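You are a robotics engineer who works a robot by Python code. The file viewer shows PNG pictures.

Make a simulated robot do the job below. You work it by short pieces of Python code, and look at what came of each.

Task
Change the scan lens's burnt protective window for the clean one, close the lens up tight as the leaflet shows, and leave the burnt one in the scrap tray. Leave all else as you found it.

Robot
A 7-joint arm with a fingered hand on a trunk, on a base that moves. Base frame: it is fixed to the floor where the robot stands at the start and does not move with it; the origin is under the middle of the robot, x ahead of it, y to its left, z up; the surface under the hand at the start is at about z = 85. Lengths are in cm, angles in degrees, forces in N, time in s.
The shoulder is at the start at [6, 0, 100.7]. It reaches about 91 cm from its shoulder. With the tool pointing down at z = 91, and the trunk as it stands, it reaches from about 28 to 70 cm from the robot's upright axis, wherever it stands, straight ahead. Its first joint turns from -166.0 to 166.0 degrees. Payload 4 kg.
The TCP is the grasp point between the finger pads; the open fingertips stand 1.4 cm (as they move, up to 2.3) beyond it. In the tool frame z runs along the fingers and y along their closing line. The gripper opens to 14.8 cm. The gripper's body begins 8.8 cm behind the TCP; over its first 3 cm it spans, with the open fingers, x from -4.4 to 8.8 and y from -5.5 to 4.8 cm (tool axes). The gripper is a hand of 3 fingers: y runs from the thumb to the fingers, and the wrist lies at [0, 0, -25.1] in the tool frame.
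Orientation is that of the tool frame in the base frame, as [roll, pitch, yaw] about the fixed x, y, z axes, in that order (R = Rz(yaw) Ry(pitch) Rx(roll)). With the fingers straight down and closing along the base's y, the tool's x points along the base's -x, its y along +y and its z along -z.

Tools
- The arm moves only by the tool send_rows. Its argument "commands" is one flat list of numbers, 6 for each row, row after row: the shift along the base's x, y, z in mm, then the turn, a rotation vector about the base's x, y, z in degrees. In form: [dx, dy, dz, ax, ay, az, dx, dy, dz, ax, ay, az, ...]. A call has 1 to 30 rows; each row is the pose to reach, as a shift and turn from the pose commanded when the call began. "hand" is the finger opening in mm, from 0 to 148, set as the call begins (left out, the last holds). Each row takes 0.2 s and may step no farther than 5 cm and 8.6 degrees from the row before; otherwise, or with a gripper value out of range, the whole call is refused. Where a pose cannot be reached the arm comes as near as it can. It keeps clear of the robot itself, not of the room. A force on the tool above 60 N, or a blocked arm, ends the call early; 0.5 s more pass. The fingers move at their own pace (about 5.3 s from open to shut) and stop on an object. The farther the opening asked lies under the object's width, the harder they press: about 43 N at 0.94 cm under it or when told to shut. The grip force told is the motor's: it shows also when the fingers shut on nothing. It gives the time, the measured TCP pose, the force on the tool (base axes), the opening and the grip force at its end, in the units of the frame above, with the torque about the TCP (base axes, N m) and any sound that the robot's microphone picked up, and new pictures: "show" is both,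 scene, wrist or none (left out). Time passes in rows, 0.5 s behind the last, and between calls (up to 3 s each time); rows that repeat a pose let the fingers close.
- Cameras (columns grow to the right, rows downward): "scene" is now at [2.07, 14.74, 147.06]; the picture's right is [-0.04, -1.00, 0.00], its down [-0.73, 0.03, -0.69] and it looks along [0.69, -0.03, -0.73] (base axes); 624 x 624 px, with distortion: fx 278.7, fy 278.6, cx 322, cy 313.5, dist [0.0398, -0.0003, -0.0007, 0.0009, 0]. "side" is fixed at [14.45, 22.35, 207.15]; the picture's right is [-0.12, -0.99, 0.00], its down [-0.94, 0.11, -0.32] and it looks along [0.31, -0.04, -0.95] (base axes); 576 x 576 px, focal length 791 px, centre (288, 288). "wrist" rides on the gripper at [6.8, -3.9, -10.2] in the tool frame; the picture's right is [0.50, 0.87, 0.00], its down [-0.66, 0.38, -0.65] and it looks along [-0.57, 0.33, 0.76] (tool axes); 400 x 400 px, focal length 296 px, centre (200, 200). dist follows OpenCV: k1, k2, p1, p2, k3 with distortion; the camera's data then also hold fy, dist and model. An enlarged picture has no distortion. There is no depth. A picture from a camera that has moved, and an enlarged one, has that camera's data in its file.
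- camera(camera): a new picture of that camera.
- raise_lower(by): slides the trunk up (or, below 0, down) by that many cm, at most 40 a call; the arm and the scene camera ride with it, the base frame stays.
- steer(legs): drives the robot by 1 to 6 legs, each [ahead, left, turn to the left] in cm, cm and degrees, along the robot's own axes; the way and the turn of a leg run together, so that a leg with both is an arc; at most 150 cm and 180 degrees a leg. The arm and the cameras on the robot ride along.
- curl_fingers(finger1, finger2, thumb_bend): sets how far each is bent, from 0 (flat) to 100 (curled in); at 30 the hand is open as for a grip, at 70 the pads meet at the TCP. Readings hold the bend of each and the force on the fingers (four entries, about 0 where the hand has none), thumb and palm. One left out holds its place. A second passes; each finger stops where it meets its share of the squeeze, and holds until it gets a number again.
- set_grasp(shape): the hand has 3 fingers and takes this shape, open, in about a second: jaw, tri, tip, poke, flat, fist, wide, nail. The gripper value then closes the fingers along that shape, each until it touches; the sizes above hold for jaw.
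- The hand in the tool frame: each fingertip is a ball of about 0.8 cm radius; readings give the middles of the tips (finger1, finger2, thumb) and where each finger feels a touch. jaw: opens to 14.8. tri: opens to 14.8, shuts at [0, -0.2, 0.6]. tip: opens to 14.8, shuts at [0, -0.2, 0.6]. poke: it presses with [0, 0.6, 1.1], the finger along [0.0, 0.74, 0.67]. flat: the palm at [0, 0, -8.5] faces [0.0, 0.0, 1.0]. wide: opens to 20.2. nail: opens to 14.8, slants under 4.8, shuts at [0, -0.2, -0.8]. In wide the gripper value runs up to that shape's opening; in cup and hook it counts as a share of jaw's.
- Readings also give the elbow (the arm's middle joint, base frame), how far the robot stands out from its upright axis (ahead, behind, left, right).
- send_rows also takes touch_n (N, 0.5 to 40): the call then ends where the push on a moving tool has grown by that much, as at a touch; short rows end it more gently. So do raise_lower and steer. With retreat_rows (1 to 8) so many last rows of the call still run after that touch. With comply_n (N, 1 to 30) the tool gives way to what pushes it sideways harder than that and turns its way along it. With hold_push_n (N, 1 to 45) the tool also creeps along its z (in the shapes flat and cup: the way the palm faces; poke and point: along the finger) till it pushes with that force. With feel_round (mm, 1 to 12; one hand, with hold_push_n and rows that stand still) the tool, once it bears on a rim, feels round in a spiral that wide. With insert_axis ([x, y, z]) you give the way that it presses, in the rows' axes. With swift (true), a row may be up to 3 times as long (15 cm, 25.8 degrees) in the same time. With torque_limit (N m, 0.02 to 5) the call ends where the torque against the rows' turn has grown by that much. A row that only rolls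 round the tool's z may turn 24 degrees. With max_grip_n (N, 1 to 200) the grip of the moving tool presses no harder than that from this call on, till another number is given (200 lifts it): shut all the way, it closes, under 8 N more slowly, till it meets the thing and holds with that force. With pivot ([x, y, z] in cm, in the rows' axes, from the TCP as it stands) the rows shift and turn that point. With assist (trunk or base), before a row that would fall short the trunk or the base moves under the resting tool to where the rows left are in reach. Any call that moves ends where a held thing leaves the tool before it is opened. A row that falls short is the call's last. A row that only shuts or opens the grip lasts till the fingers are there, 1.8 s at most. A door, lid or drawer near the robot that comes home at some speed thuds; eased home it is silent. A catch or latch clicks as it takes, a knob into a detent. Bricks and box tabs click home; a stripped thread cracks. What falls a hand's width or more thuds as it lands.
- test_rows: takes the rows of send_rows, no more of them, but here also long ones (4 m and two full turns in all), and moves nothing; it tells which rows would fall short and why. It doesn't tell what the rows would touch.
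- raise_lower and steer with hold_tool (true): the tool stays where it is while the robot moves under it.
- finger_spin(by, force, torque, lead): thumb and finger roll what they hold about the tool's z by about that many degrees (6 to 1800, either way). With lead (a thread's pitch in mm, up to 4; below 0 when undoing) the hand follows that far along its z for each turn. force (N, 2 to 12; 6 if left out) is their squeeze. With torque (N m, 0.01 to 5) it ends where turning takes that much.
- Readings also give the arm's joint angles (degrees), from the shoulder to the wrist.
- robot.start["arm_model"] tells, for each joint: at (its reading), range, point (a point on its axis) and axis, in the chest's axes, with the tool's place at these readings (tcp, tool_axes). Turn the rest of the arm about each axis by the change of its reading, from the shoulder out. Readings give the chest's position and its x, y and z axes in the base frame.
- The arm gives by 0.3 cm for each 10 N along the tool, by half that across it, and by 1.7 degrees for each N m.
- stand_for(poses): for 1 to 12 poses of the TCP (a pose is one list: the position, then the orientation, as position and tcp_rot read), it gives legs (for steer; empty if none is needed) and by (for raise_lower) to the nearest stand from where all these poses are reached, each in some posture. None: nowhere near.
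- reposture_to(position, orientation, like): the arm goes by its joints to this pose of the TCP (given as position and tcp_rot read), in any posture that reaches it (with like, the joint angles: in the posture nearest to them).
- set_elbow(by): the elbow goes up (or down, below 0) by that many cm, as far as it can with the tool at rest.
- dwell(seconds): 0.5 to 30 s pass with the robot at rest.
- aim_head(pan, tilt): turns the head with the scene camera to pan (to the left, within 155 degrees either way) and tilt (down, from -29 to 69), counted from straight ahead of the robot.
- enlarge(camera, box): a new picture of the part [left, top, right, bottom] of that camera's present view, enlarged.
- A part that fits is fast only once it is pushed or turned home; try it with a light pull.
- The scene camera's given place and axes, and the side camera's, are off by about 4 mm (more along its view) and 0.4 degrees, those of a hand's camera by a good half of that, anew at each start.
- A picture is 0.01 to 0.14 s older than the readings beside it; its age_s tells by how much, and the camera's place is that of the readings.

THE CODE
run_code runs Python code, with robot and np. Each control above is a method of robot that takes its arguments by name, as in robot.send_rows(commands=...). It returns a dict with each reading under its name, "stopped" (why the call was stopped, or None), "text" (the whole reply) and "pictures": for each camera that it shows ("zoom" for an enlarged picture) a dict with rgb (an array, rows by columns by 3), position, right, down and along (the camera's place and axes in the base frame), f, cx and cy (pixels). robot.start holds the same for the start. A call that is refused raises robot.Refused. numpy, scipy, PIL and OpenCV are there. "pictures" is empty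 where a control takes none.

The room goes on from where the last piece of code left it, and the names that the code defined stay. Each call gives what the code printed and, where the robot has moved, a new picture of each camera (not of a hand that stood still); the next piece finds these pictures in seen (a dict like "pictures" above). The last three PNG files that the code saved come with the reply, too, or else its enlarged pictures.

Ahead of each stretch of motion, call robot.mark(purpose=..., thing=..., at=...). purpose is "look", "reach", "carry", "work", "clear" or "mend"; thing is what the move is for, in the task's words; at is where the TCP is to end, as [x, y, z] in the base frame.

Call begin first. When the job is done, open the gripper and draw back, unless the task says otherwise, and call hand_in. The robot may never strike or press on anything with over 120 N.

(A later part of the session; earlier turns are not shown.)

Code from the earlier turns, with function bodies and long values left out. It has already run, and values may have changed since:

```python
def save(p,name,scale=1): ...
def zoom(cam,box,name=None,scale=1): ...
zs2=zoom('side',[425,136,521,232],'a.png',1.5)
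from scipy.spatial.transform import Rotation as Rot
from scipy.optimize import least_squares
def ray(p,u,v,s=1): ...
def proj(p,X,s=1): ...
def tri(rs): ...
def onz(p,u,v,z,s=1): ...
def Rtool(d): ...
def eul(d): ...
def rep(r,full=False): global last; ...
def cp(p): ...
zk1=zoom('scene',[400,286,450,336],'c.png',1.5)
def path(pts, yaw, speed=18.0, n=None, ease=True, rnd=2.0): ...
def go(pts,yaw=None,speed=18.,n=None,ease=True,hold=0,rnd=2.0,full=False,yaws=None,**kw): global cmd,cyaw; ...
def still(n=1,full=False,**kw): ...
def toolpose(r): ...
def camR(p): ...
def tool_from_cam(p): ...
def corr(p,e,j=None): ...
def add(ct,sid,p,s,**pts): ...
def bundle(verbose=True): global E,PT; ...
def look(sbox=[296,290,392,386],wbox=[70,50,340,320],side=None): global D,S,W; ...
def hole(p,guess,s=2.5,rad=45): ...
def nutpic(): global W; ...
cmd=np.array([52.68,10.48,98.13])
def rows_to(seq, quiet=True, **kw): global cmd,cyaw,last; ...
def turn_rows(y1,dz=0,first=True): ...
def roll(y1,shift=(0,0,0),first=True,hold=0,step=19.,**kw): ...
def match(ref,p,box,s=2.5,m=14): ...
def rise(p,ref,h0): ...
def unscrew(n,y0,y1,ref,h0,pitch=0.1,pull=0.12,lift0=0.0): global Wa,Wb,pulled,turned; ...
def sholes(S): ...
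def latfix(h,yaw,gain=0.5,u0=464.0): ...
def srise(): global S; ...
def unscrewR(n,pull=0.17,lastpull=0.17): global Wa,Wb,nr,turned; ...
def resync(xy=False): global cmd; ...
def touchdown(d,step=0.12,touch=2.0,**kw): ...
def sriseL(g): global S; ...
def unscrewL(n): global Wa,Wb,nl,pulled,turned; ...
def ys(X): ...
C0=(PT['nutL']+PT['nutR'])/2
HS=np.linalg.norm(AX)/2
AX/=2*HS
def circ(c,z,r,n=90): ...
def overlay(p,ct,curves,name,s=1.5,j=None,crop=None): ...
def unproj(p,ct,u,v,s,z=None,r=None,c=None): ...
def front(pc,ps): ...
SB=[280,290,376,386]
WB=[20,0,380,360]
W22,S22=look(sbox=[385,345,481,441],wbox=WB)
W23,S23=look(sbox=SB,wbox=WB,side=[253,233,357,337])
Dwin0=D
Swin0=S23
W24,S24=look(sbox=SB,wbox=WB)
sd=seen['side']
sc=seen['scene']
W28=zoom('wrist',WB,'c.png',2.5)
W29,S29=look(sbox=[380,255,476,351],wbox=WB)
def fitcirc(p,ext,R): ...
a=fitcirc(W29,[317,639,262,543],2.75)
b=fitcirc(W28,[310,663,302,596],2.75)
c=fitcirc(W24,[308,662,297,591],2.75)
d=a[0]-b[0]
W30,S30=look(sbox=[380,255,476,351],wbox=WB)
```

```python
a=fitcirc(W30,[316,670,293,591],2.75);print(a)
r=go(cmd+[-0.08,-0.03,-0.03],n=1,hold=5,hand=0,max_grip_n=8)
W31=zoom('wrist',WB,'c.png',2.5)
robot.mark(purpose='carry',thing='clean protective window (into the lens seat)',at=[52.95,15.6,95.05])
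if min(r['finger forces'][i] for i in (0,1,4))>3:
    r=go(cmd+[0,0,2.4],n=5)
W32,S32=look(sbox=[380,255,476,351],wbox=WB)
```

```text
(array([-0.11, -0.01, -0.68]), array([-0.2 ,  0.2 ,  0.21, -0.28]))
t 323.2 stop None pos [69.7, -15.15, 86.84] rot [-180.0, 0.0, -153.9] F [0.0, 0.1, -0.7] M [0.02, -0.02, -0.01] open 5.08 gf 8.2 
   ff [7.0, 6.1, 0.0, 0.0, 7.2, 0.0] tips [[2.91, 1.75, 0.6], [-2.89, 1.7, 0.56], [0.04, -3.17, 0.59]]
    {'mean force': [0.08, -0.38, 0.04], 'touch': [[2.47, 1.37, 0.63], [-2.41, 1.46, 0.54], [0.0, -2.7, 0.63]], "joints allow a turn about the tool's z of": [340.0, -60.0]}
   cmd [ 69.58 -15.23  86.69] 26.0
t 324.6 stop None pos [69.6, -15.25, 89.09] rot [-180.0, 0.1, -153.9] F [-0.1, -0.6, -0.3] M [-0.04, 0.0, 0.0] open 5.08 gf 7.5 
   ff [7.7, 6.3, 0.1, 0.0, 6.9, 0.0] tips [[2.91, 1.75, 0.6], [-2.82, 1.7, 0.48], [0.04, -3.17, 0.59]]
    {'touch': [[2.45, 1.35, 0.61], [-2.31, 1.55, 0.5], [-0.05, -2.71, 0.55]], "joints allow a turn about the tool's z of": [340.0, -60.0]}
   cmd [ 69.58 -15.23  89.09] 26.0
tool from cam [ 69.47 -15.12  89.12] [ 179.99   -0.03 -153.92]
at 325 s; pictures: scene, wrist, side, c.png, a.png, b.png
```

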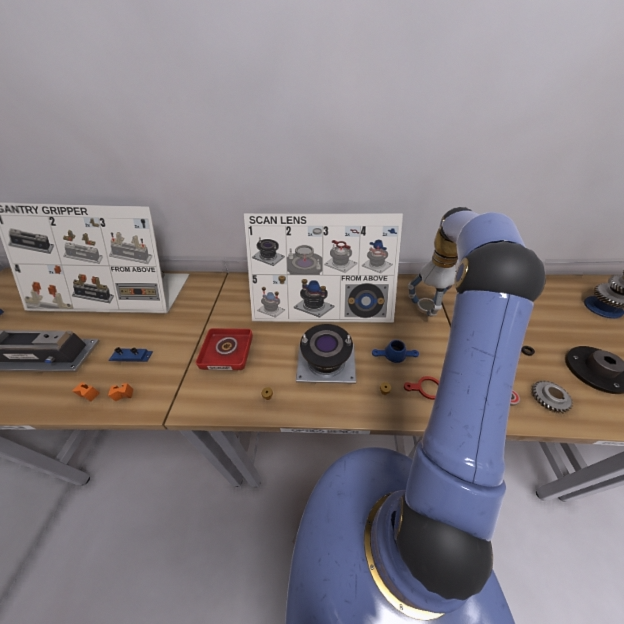

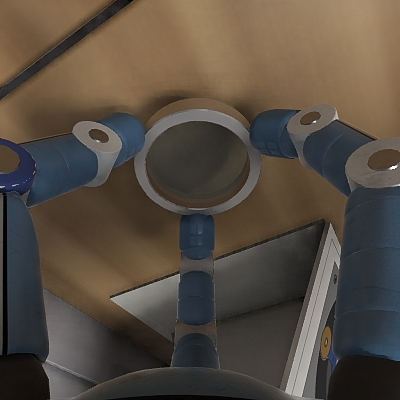

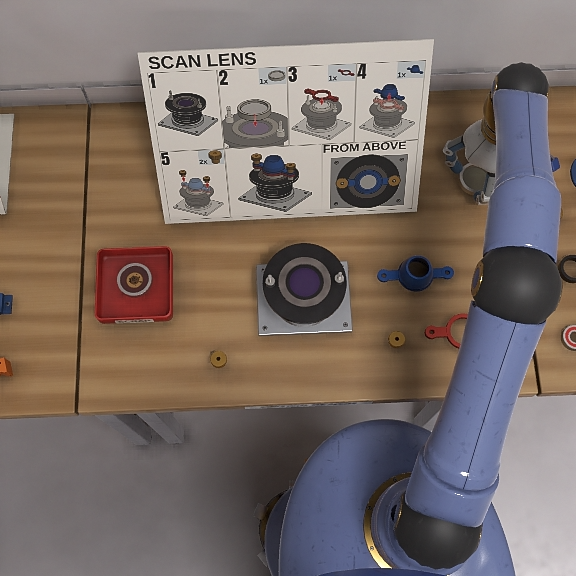

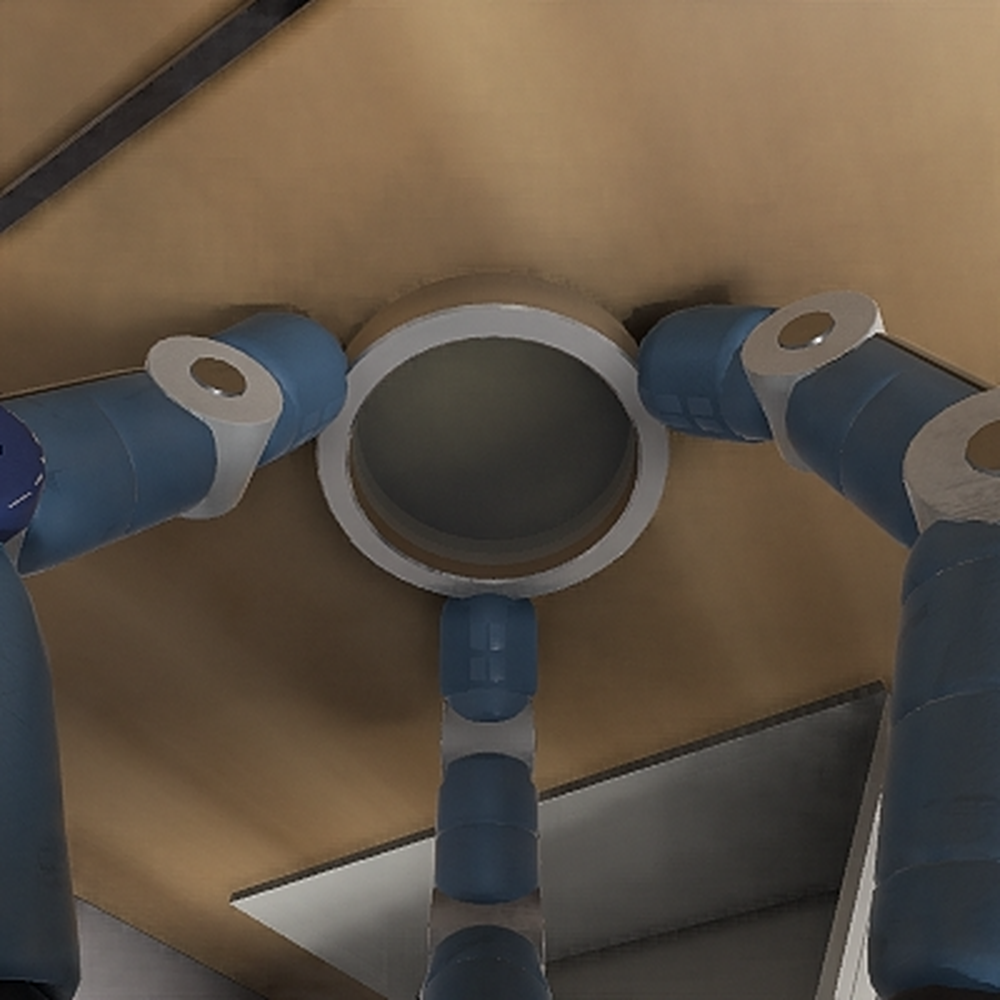

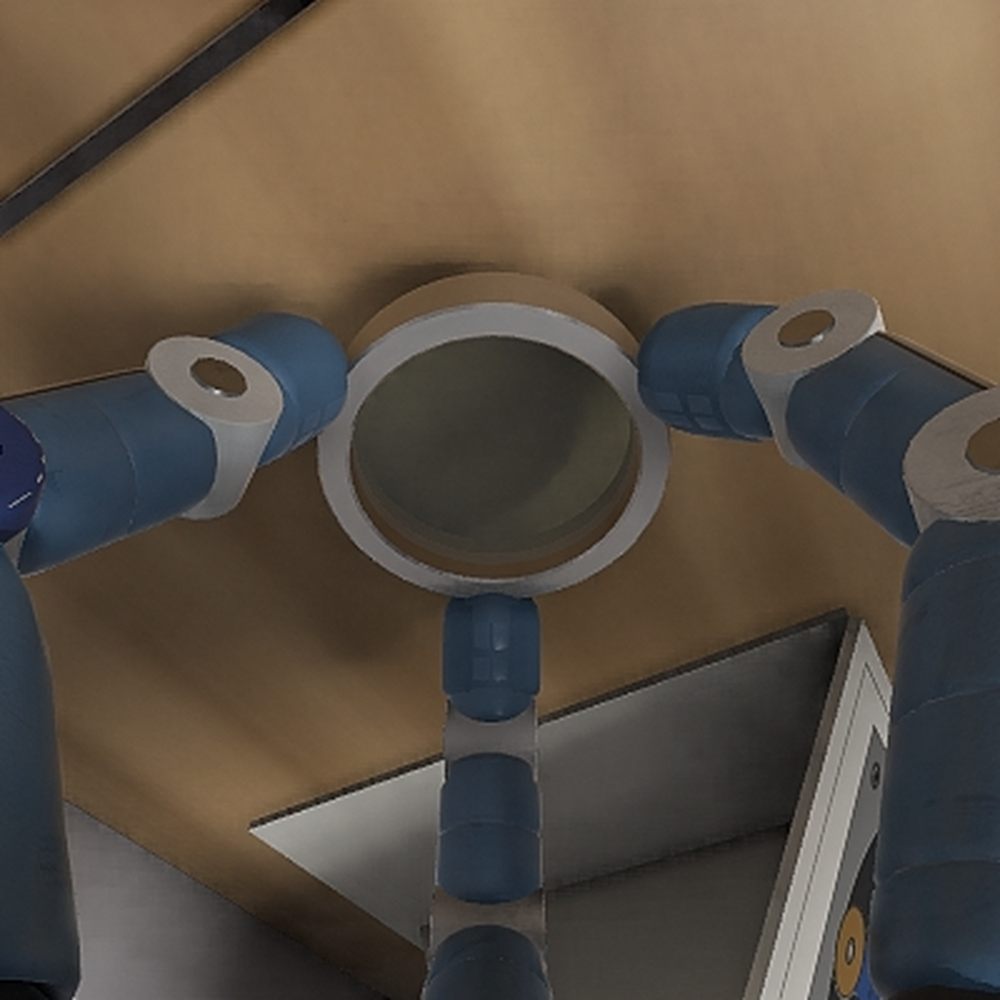

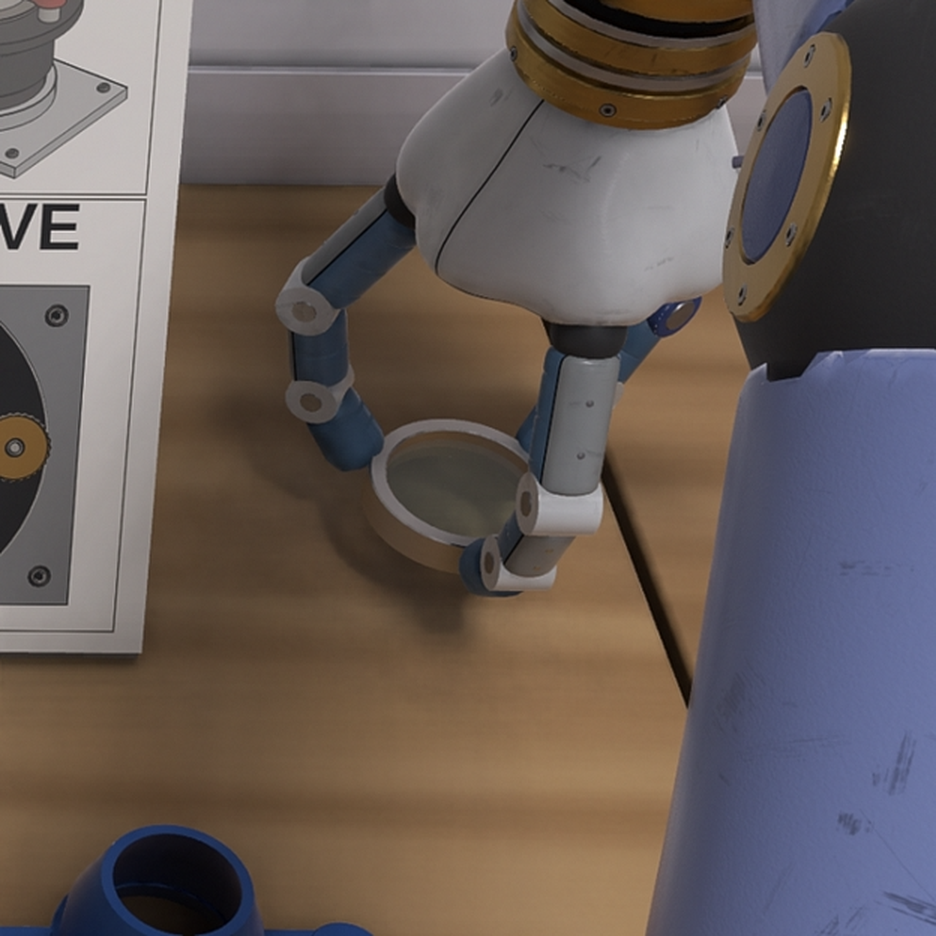

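```python
r=go([[68.5,-15.3,93],[62,-15,96.5],[55,0,100],[52.98,15.52,100],[52.98,15.52,95.75]],speed=18)
W33,S33=look(sbox=SB,wbox=WB)
```

```text
t 329.1 stop None pos [53.0, 15.51, 95.83] rot [-180.0, 0.1, -153.9] F [0.2, -0.1, -0.6] M [0.02, 0.0, 0.03] open 5.15 gf 7.9 
   ff [7.9, 6.5, 0.0, 0.1, 7.0, 0.0] tips [[2.91, 1.69, 0.45], [-2.93, 1.83, 0.51], [0.04, -3.17, 0.59]]
    {'touch': [[2.46, 1.41, 0.46], [-2.38, 1.52, 0.45], [0.03, -2.66, 0.61]], "joints allow a turn about the tool's z of": [270.0, -80.0]}
   cmd [52.98 15.52 95.75] 26.0
tool from cam [52.92 15.59 95.85] [-180.      0.02 -153.9 ]
at 329 s; pictures: scene, wrist, side, a.png, b.png
```

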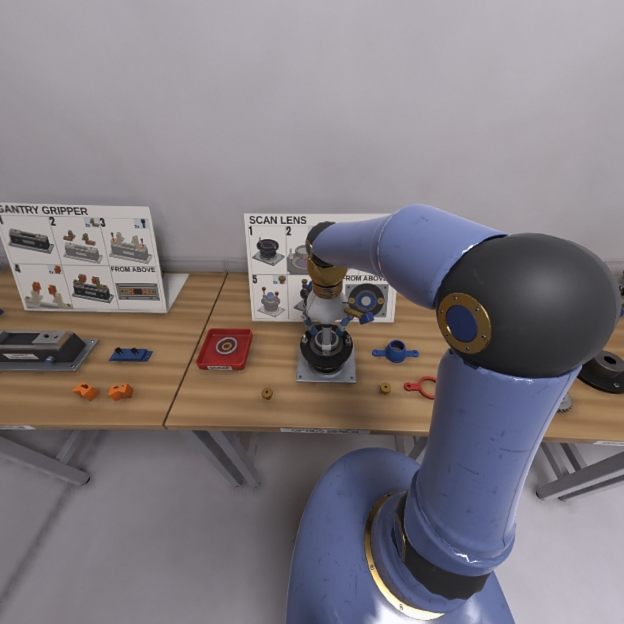

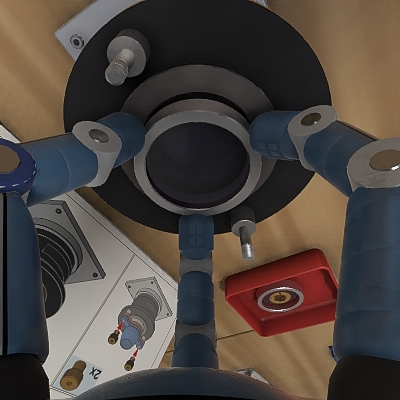

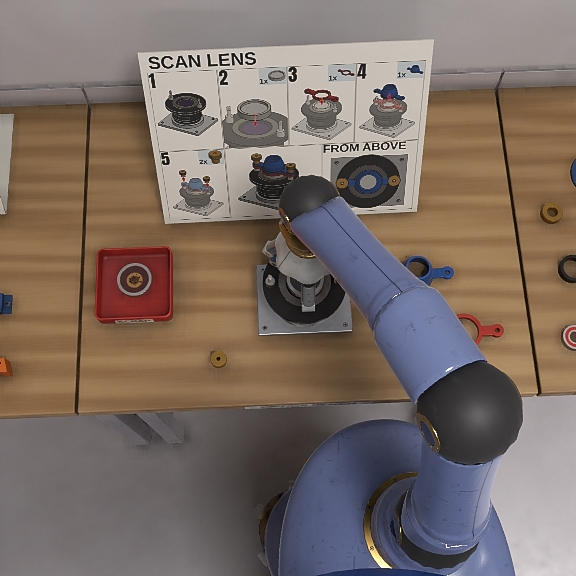

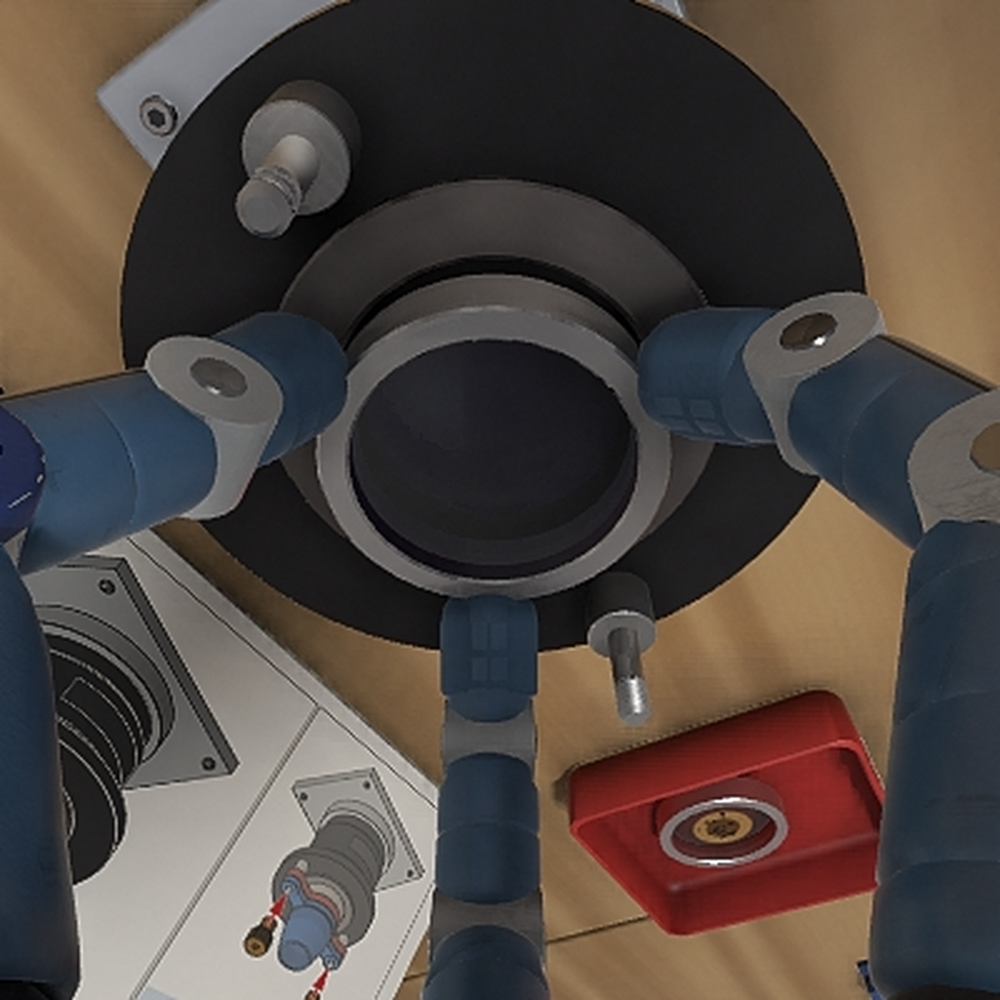

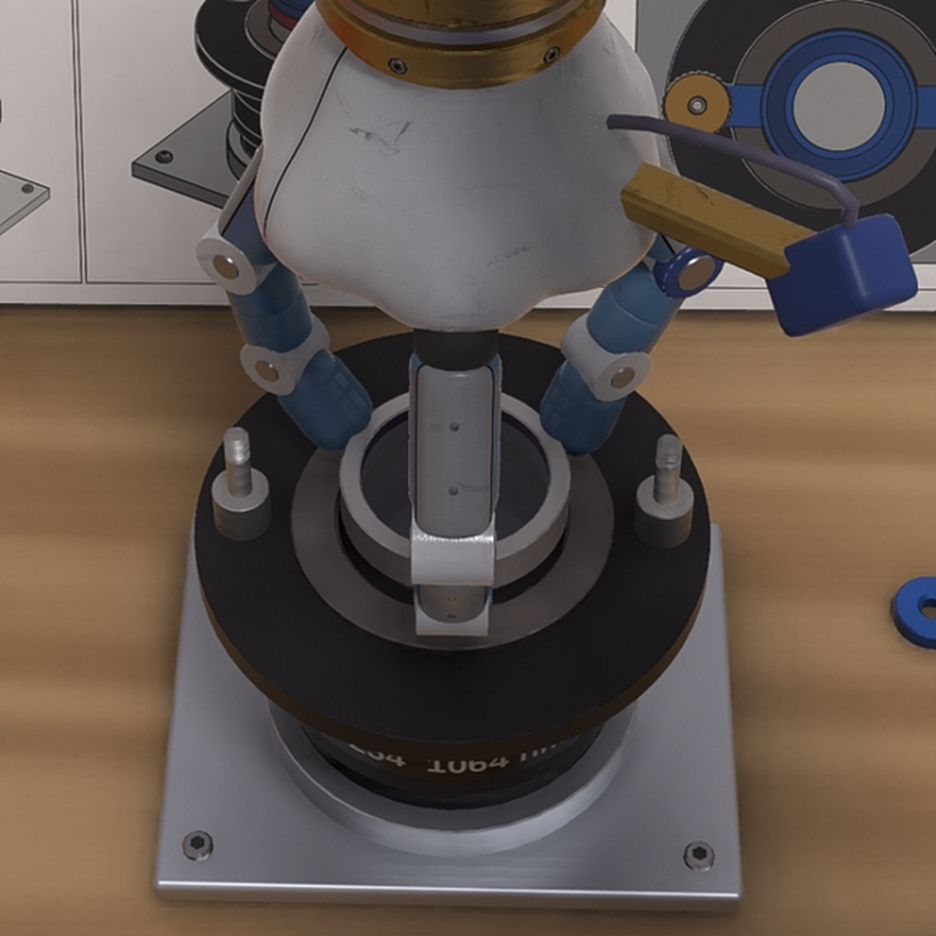

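```python
ZST=96.4
def lenspos(p,sR,sL,sB=None):
    q=corr(p,E['wrist']);t,Rt=tool_from_cam(p);c=np.array([C0[0],C0[1],ZST])
    M=[c-HS*AX-c,c+HS*AX-c]+([PT['sBR']-c] if sB else []);U=[sR,sL]+([sB] if sB else [])
    def f(x): return (proj(q,t+x[:3]+Rot.from_euler('z',x[3],degrees=True).apply(M),2.5)-U).ravel().tolist()+[x[3]/0.15]
    s=least_squares(f,[0,0,0.,0]);return s.x,s.fun
l24=lenspos(W24,(233,220),(632,742),(137,118));l33=lenspos(W33,(263,211),(634,713),(157,118))
w24=fitcirc(W24,[308,662,297,591],2.75);w33=fitcirc(W33,[316,671,306,600],2.75)
print(l24,l33,w24,w33,sep='\n')
err=(w33[0]-l33[0][:3])-(w24[0]-l24[0][:3]);print('window off seat',err)
dxy=(-err[:2]+np.array([0.06,0.06]))/2
r=go([cmd+[*dxy,-0.2],cmd+[*dxy,-0.9]],n=9,ease=False,rnd=0.05,touch_n=2.0)
if r['stopped']: resync()
W34,S34=look(sbox=SB,wbox=WB)
```

```text
(array([ 0.12,  0.07,  1.15, -0.04]), array([-1.6 ,  0.57,  0.1 ,  0.15,  3.13, -1.35, -0.25]))
(array([0.1 , 0.27, 0.39, 0.12]), array([-1.27,  0.86, -0.19,  0.28,  2.71, -2.02,  0.79]))
(array([ 0.03, -0.03, -0.72]), array([ 0.67, -0.68, -0.71,  0.94]))
(array([-0.04,  0.1 , -0.57]), array([ 0.24, -0.24, -0.25,  0.33]))
window off seat [-0.04 -0.07  0.91]
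t 331.3 stop stopped in row 9: the force on the tool changed by as much as was asked; the commanded pose now lies on the row's line, as far along as the tool got pos [53.0, 15.59, 95.19] rot [-180.0, 0.1, -153.9] F [0.4, -0.6, 0.5] M [0.02, 0.0, 0.0] open 5.15 gf 8.0 
   ff [8.3, 6.4, 0.1, 0.0, 8.0, 0.0] tips [[3.05, 1.71, 0.51], [-2.87, 1.7, 0.52], [0.04, -3.17, 0.59]]
    {'touch': [[2.61, 1.38, 0.52], [-2.36, 1.56, 0.48], [-0.01, -2.68, 0.57]], "joints allow a turn about the tool's z of": [270.0, -80.0], 'stopped in row 9': "the force on the tool changed by as much as was asked; the commanded pose now lies on the row's line, as far along as the tool got"}
   cmd [53.03 15.59 94.85] 26.0
!!! STOPPED: cmd must be resynced: stopped in row 9: the force on the tool changed by as much as was asked; the commanded pose now lies on the row's line, as far along as the tool got
resync [53.02 15.54 95.15] -> [53.03 15.59 95.15]
tool from cam [53.03 15.6  95.11] [ 180.      0.03 -153.92]
at 331 s; pictures: scene, wrist, side, a.png, b.png
```

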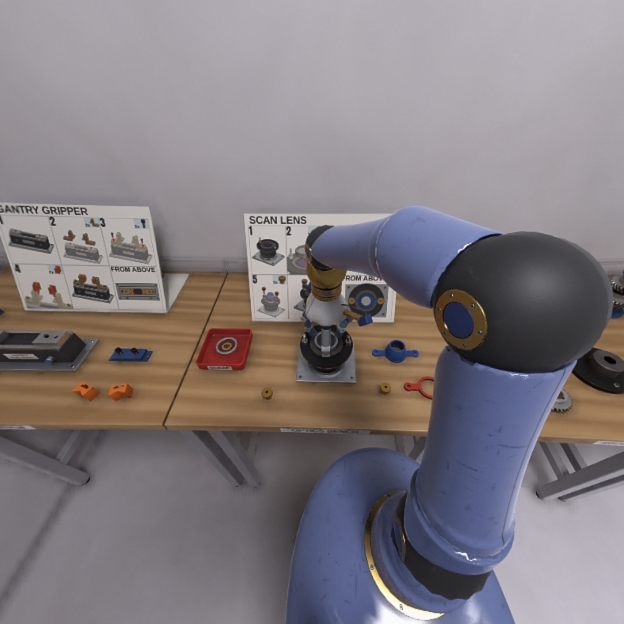

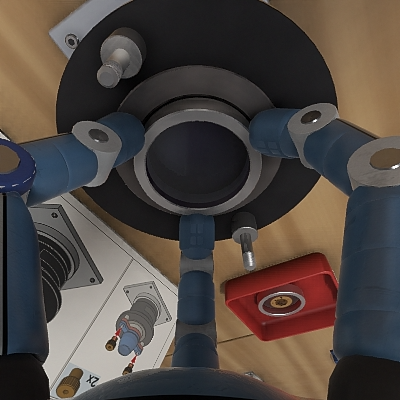

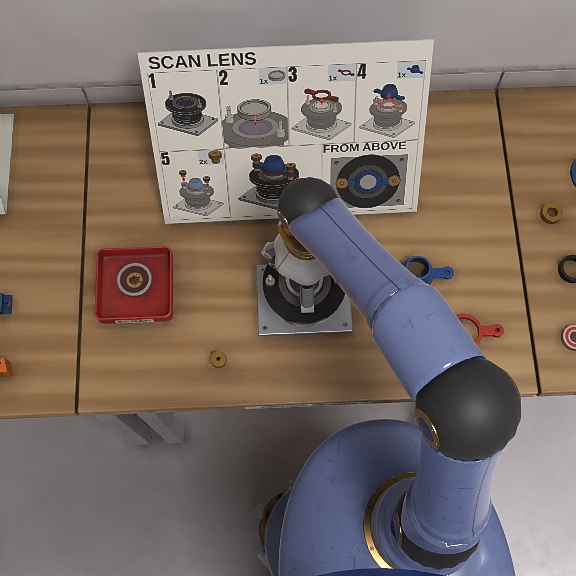

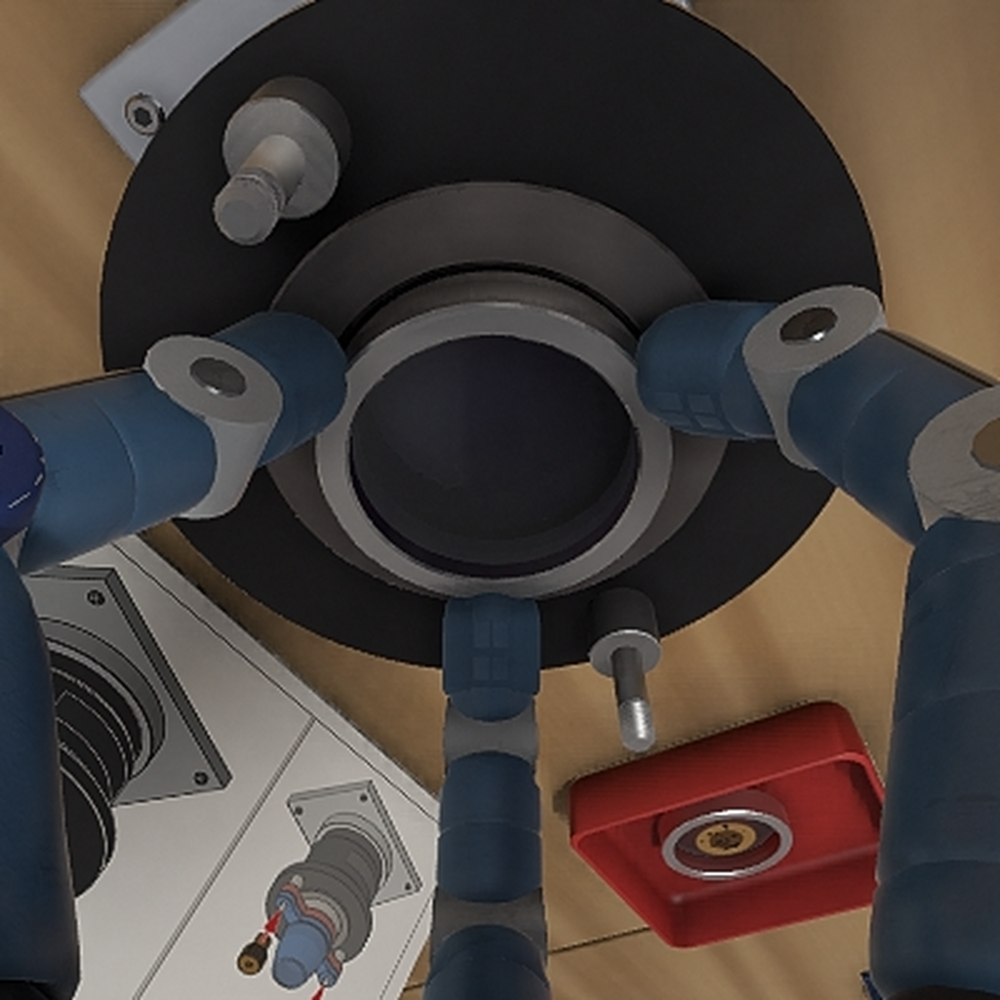

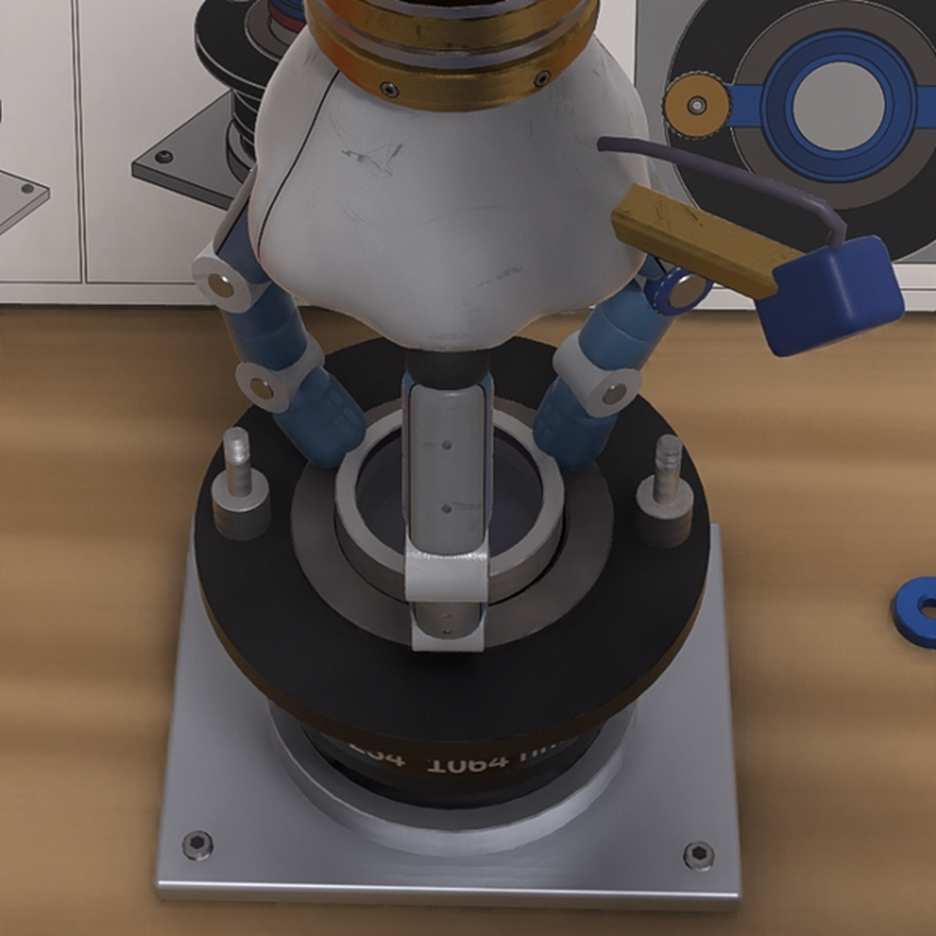

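```python
robot.mark(purpose='work',thing='clean protective window (press home)',at=[53.0,15.55,94.98])
r=go(cmd+[-0.02,-0.05,-0.17],n=2)
W35=zoom('wrist',WB,'c.png',2.5)
robot.mark(purpose='clear',thing='clean protective window',at=[53.0,15.55,99.5])
r=still(1,hand=66)
W36,S36=look(sbox=SB,wbox=WB)
```

```text
t 332.2 stop None pos [53.12, 15.56, 95.11] rot [-179.9, 0.1, -153.9] F [-0.4, 0.7, 2.5] M [-0.07, -0.03, 0.01] open 5.18 gf 7.8 
   ff [8.9, 6.9, 0.0, 0.0, 10.6, 0.0] tips [[3.05, 1.71, 0.51], [-2.94, 1.71, 0.49], [0.04, -3.17, 0.59]]
    {'touch': [[2.59, 1.52, 0.65], [-2.37, 1.53, 0.49], [-0.03, -2.98, 0.83]], "joints allow a turn about the tool's z of": [270.0, -80.0]}
   cmd [53.01 15.54 94.98] 26.0
t 333.7 stop None pos [53.07, 15.51, 94.96] rot [-180.0, 0.0, -153.9] F [0.4, 0.3, 1.1] M [-0.01, 0.01, 0.01] open 6.83 gf 2.3 
   ff [0.5, 0.1, 0.0, 0.0, 0.0, 0.1] tips [[3.83, 2.23, 0.65], [-3.57, 2.07, 0.55], [0.0, -4.04, 0.6]]
    {'mean force': [0.07, 0.14, 2.0], 'touch': [[3.56, 2.09, 1.26], None, None], "joints allow a turn about the tool's z of": [270.0, -80.0]}
tool from cam [52.92 15.61 94.99] [-179.99   -0.   -153.89]
at 334 s; pictures: scene, wrist, side, c.png, a.png, b.png
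```

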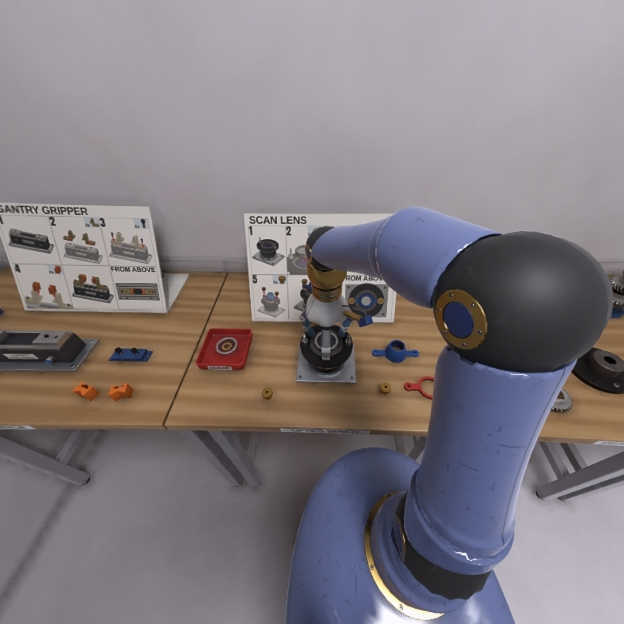

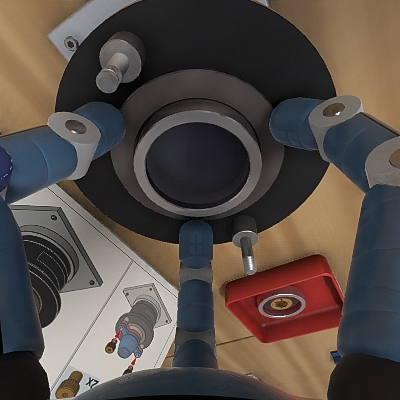

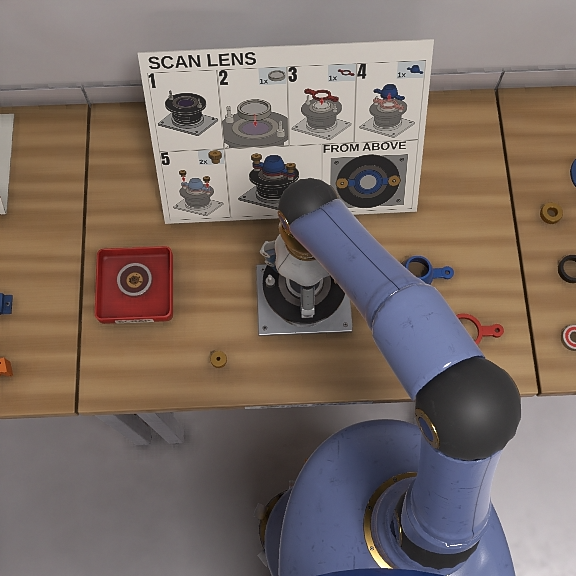

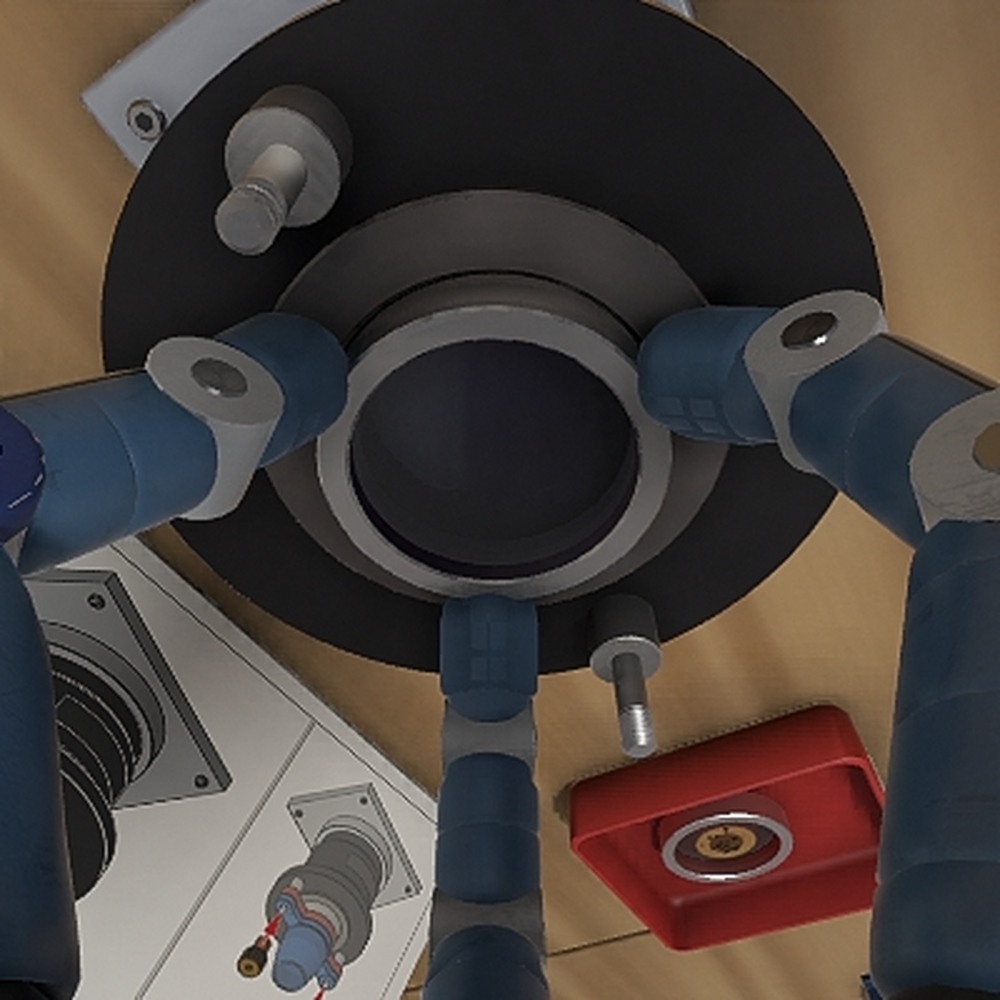

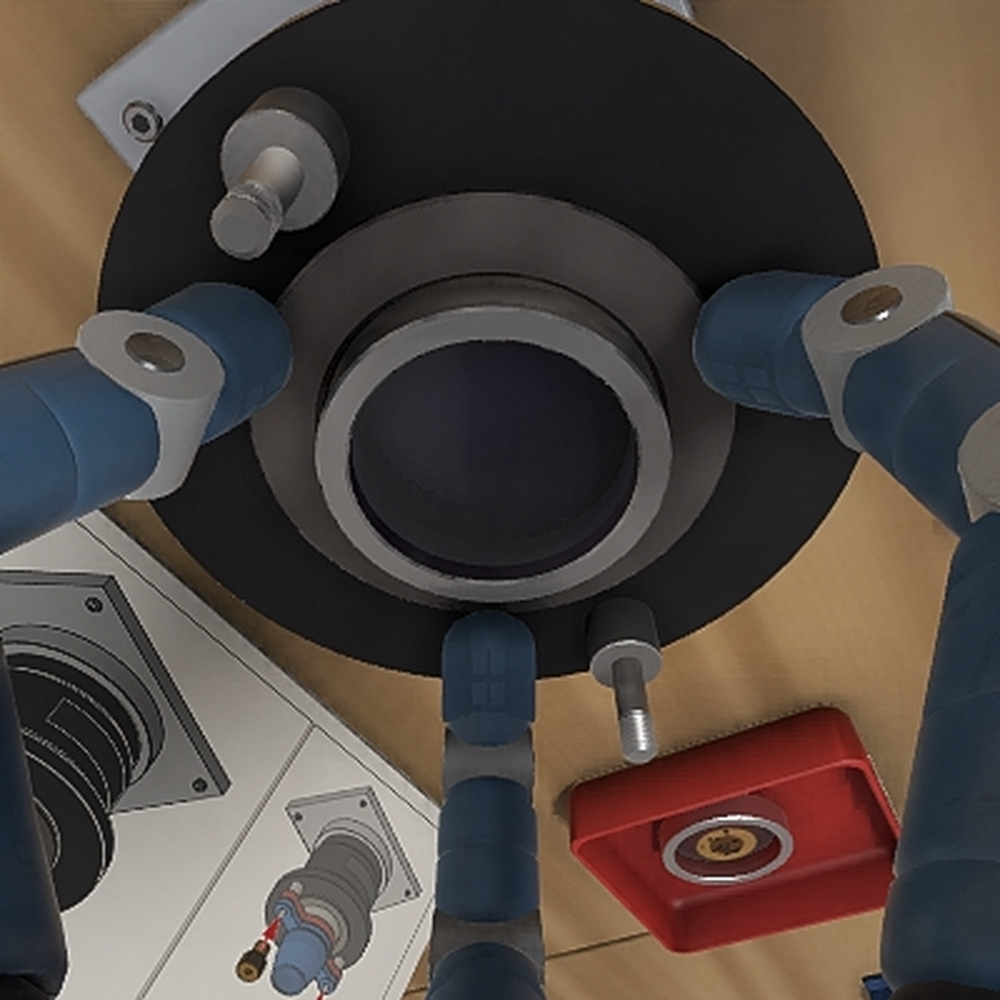

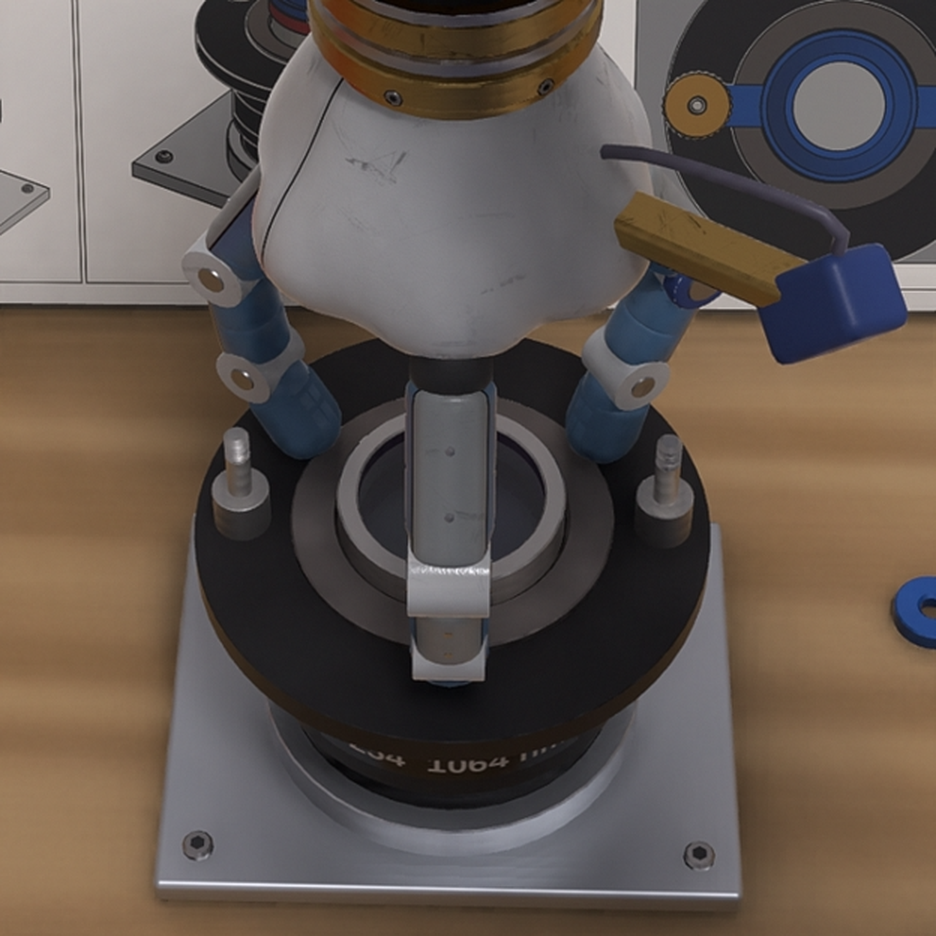

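```python
robot.mark(purpose='reach',thing='red clamp ring',at=[44.5,-9.05,86.4])
r=go([[53.0,15.55,99.5],[47,-1,99],[44.5,-9.05,92],[44.5,-9.05,86.8]],speed=22)
r=touchdown(0.7,step=0.1,touch=3.0)
W37,S37=look(sbox=SB,wbox=WB,side=[253,233,357,337])
def diffimg(a,b,name,s=1.5):
    A=np.asarray(a['rgb']).astype(float).mean(2);B=np.asarray(b['rgb']).astype(float).mean(2)
    save({'rgb':np.clip(np.stack([A,B,B],-1)*1.4,0,255)},name,s)
diffimg(Swin0,S37,'b.png');diffimg(Dwin0,D,'c.png')
```

```text
t 336.8 stop None pos [44.61, -9.0, 86.78] rot [-180.0, 0.0, -153.9] F [-0.2, 0.0, 0.2] M [-0.04, -0.01, 0.03] open 6.64 gf 0.0 
   ff [0.0, 0.1, 0.0, 0.0, 0.0, 0.0] tips [[3.51, 2.03, 0.61], [-3.51, 1.99, 0.58], [0.0, -4.04, 0.6]]
    {"joints allow a turn about the tool's z of": [320.0, -30.0]}
   cmd [44.5  -9.05 86.8 ] 26.0
t 338.7 stop stopped in row 7: the force on the tool changed by as much as was asked; the commanded pose now lies on the row's line, as far along as the tool got pos [44.57, -9.08, 86.62] rot [180.0, -0.1, -154.0] F [0.2, 0.2, 2.4] M [0.02, 0.11, 0.0] open 6.58 gf 0.1 
   ff [2.3, 0.0, 0.0, 0.1, 0.0, 0.0] tips [[3.51, 2.03, 0.61], [-3.61, 2.02, 0.54], [0.0, -4.04, 0.6]]
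    {'touch': [[3.55, 1.88, 1.52], None, None], "joints allow a turn about the tool's z of": [320.0, -30.0], 'stopped in row 7': "the force on the tool changed by as much as was asked; the commanded pose now lies on the row's line, as far along as the tool got"}
   cmd [44.5  -9.05 86.1 ] 26.0
!!! STOPPED: cmd must be resynced: stopped in row 7: the force on the tool changed by as much as was asked; the commanded pose now lies on the row's line, as far along as the tool got
resync [44.53 -9.04 86.6 ] -> [44.5  -9.05 86.6 ]
tool from cam [44.48 -8.91 86.57] [ 179.95   -0.09 -154.02]
at 339 s; pictures: scene, wrist, side, a.png, b.png, c.png
```

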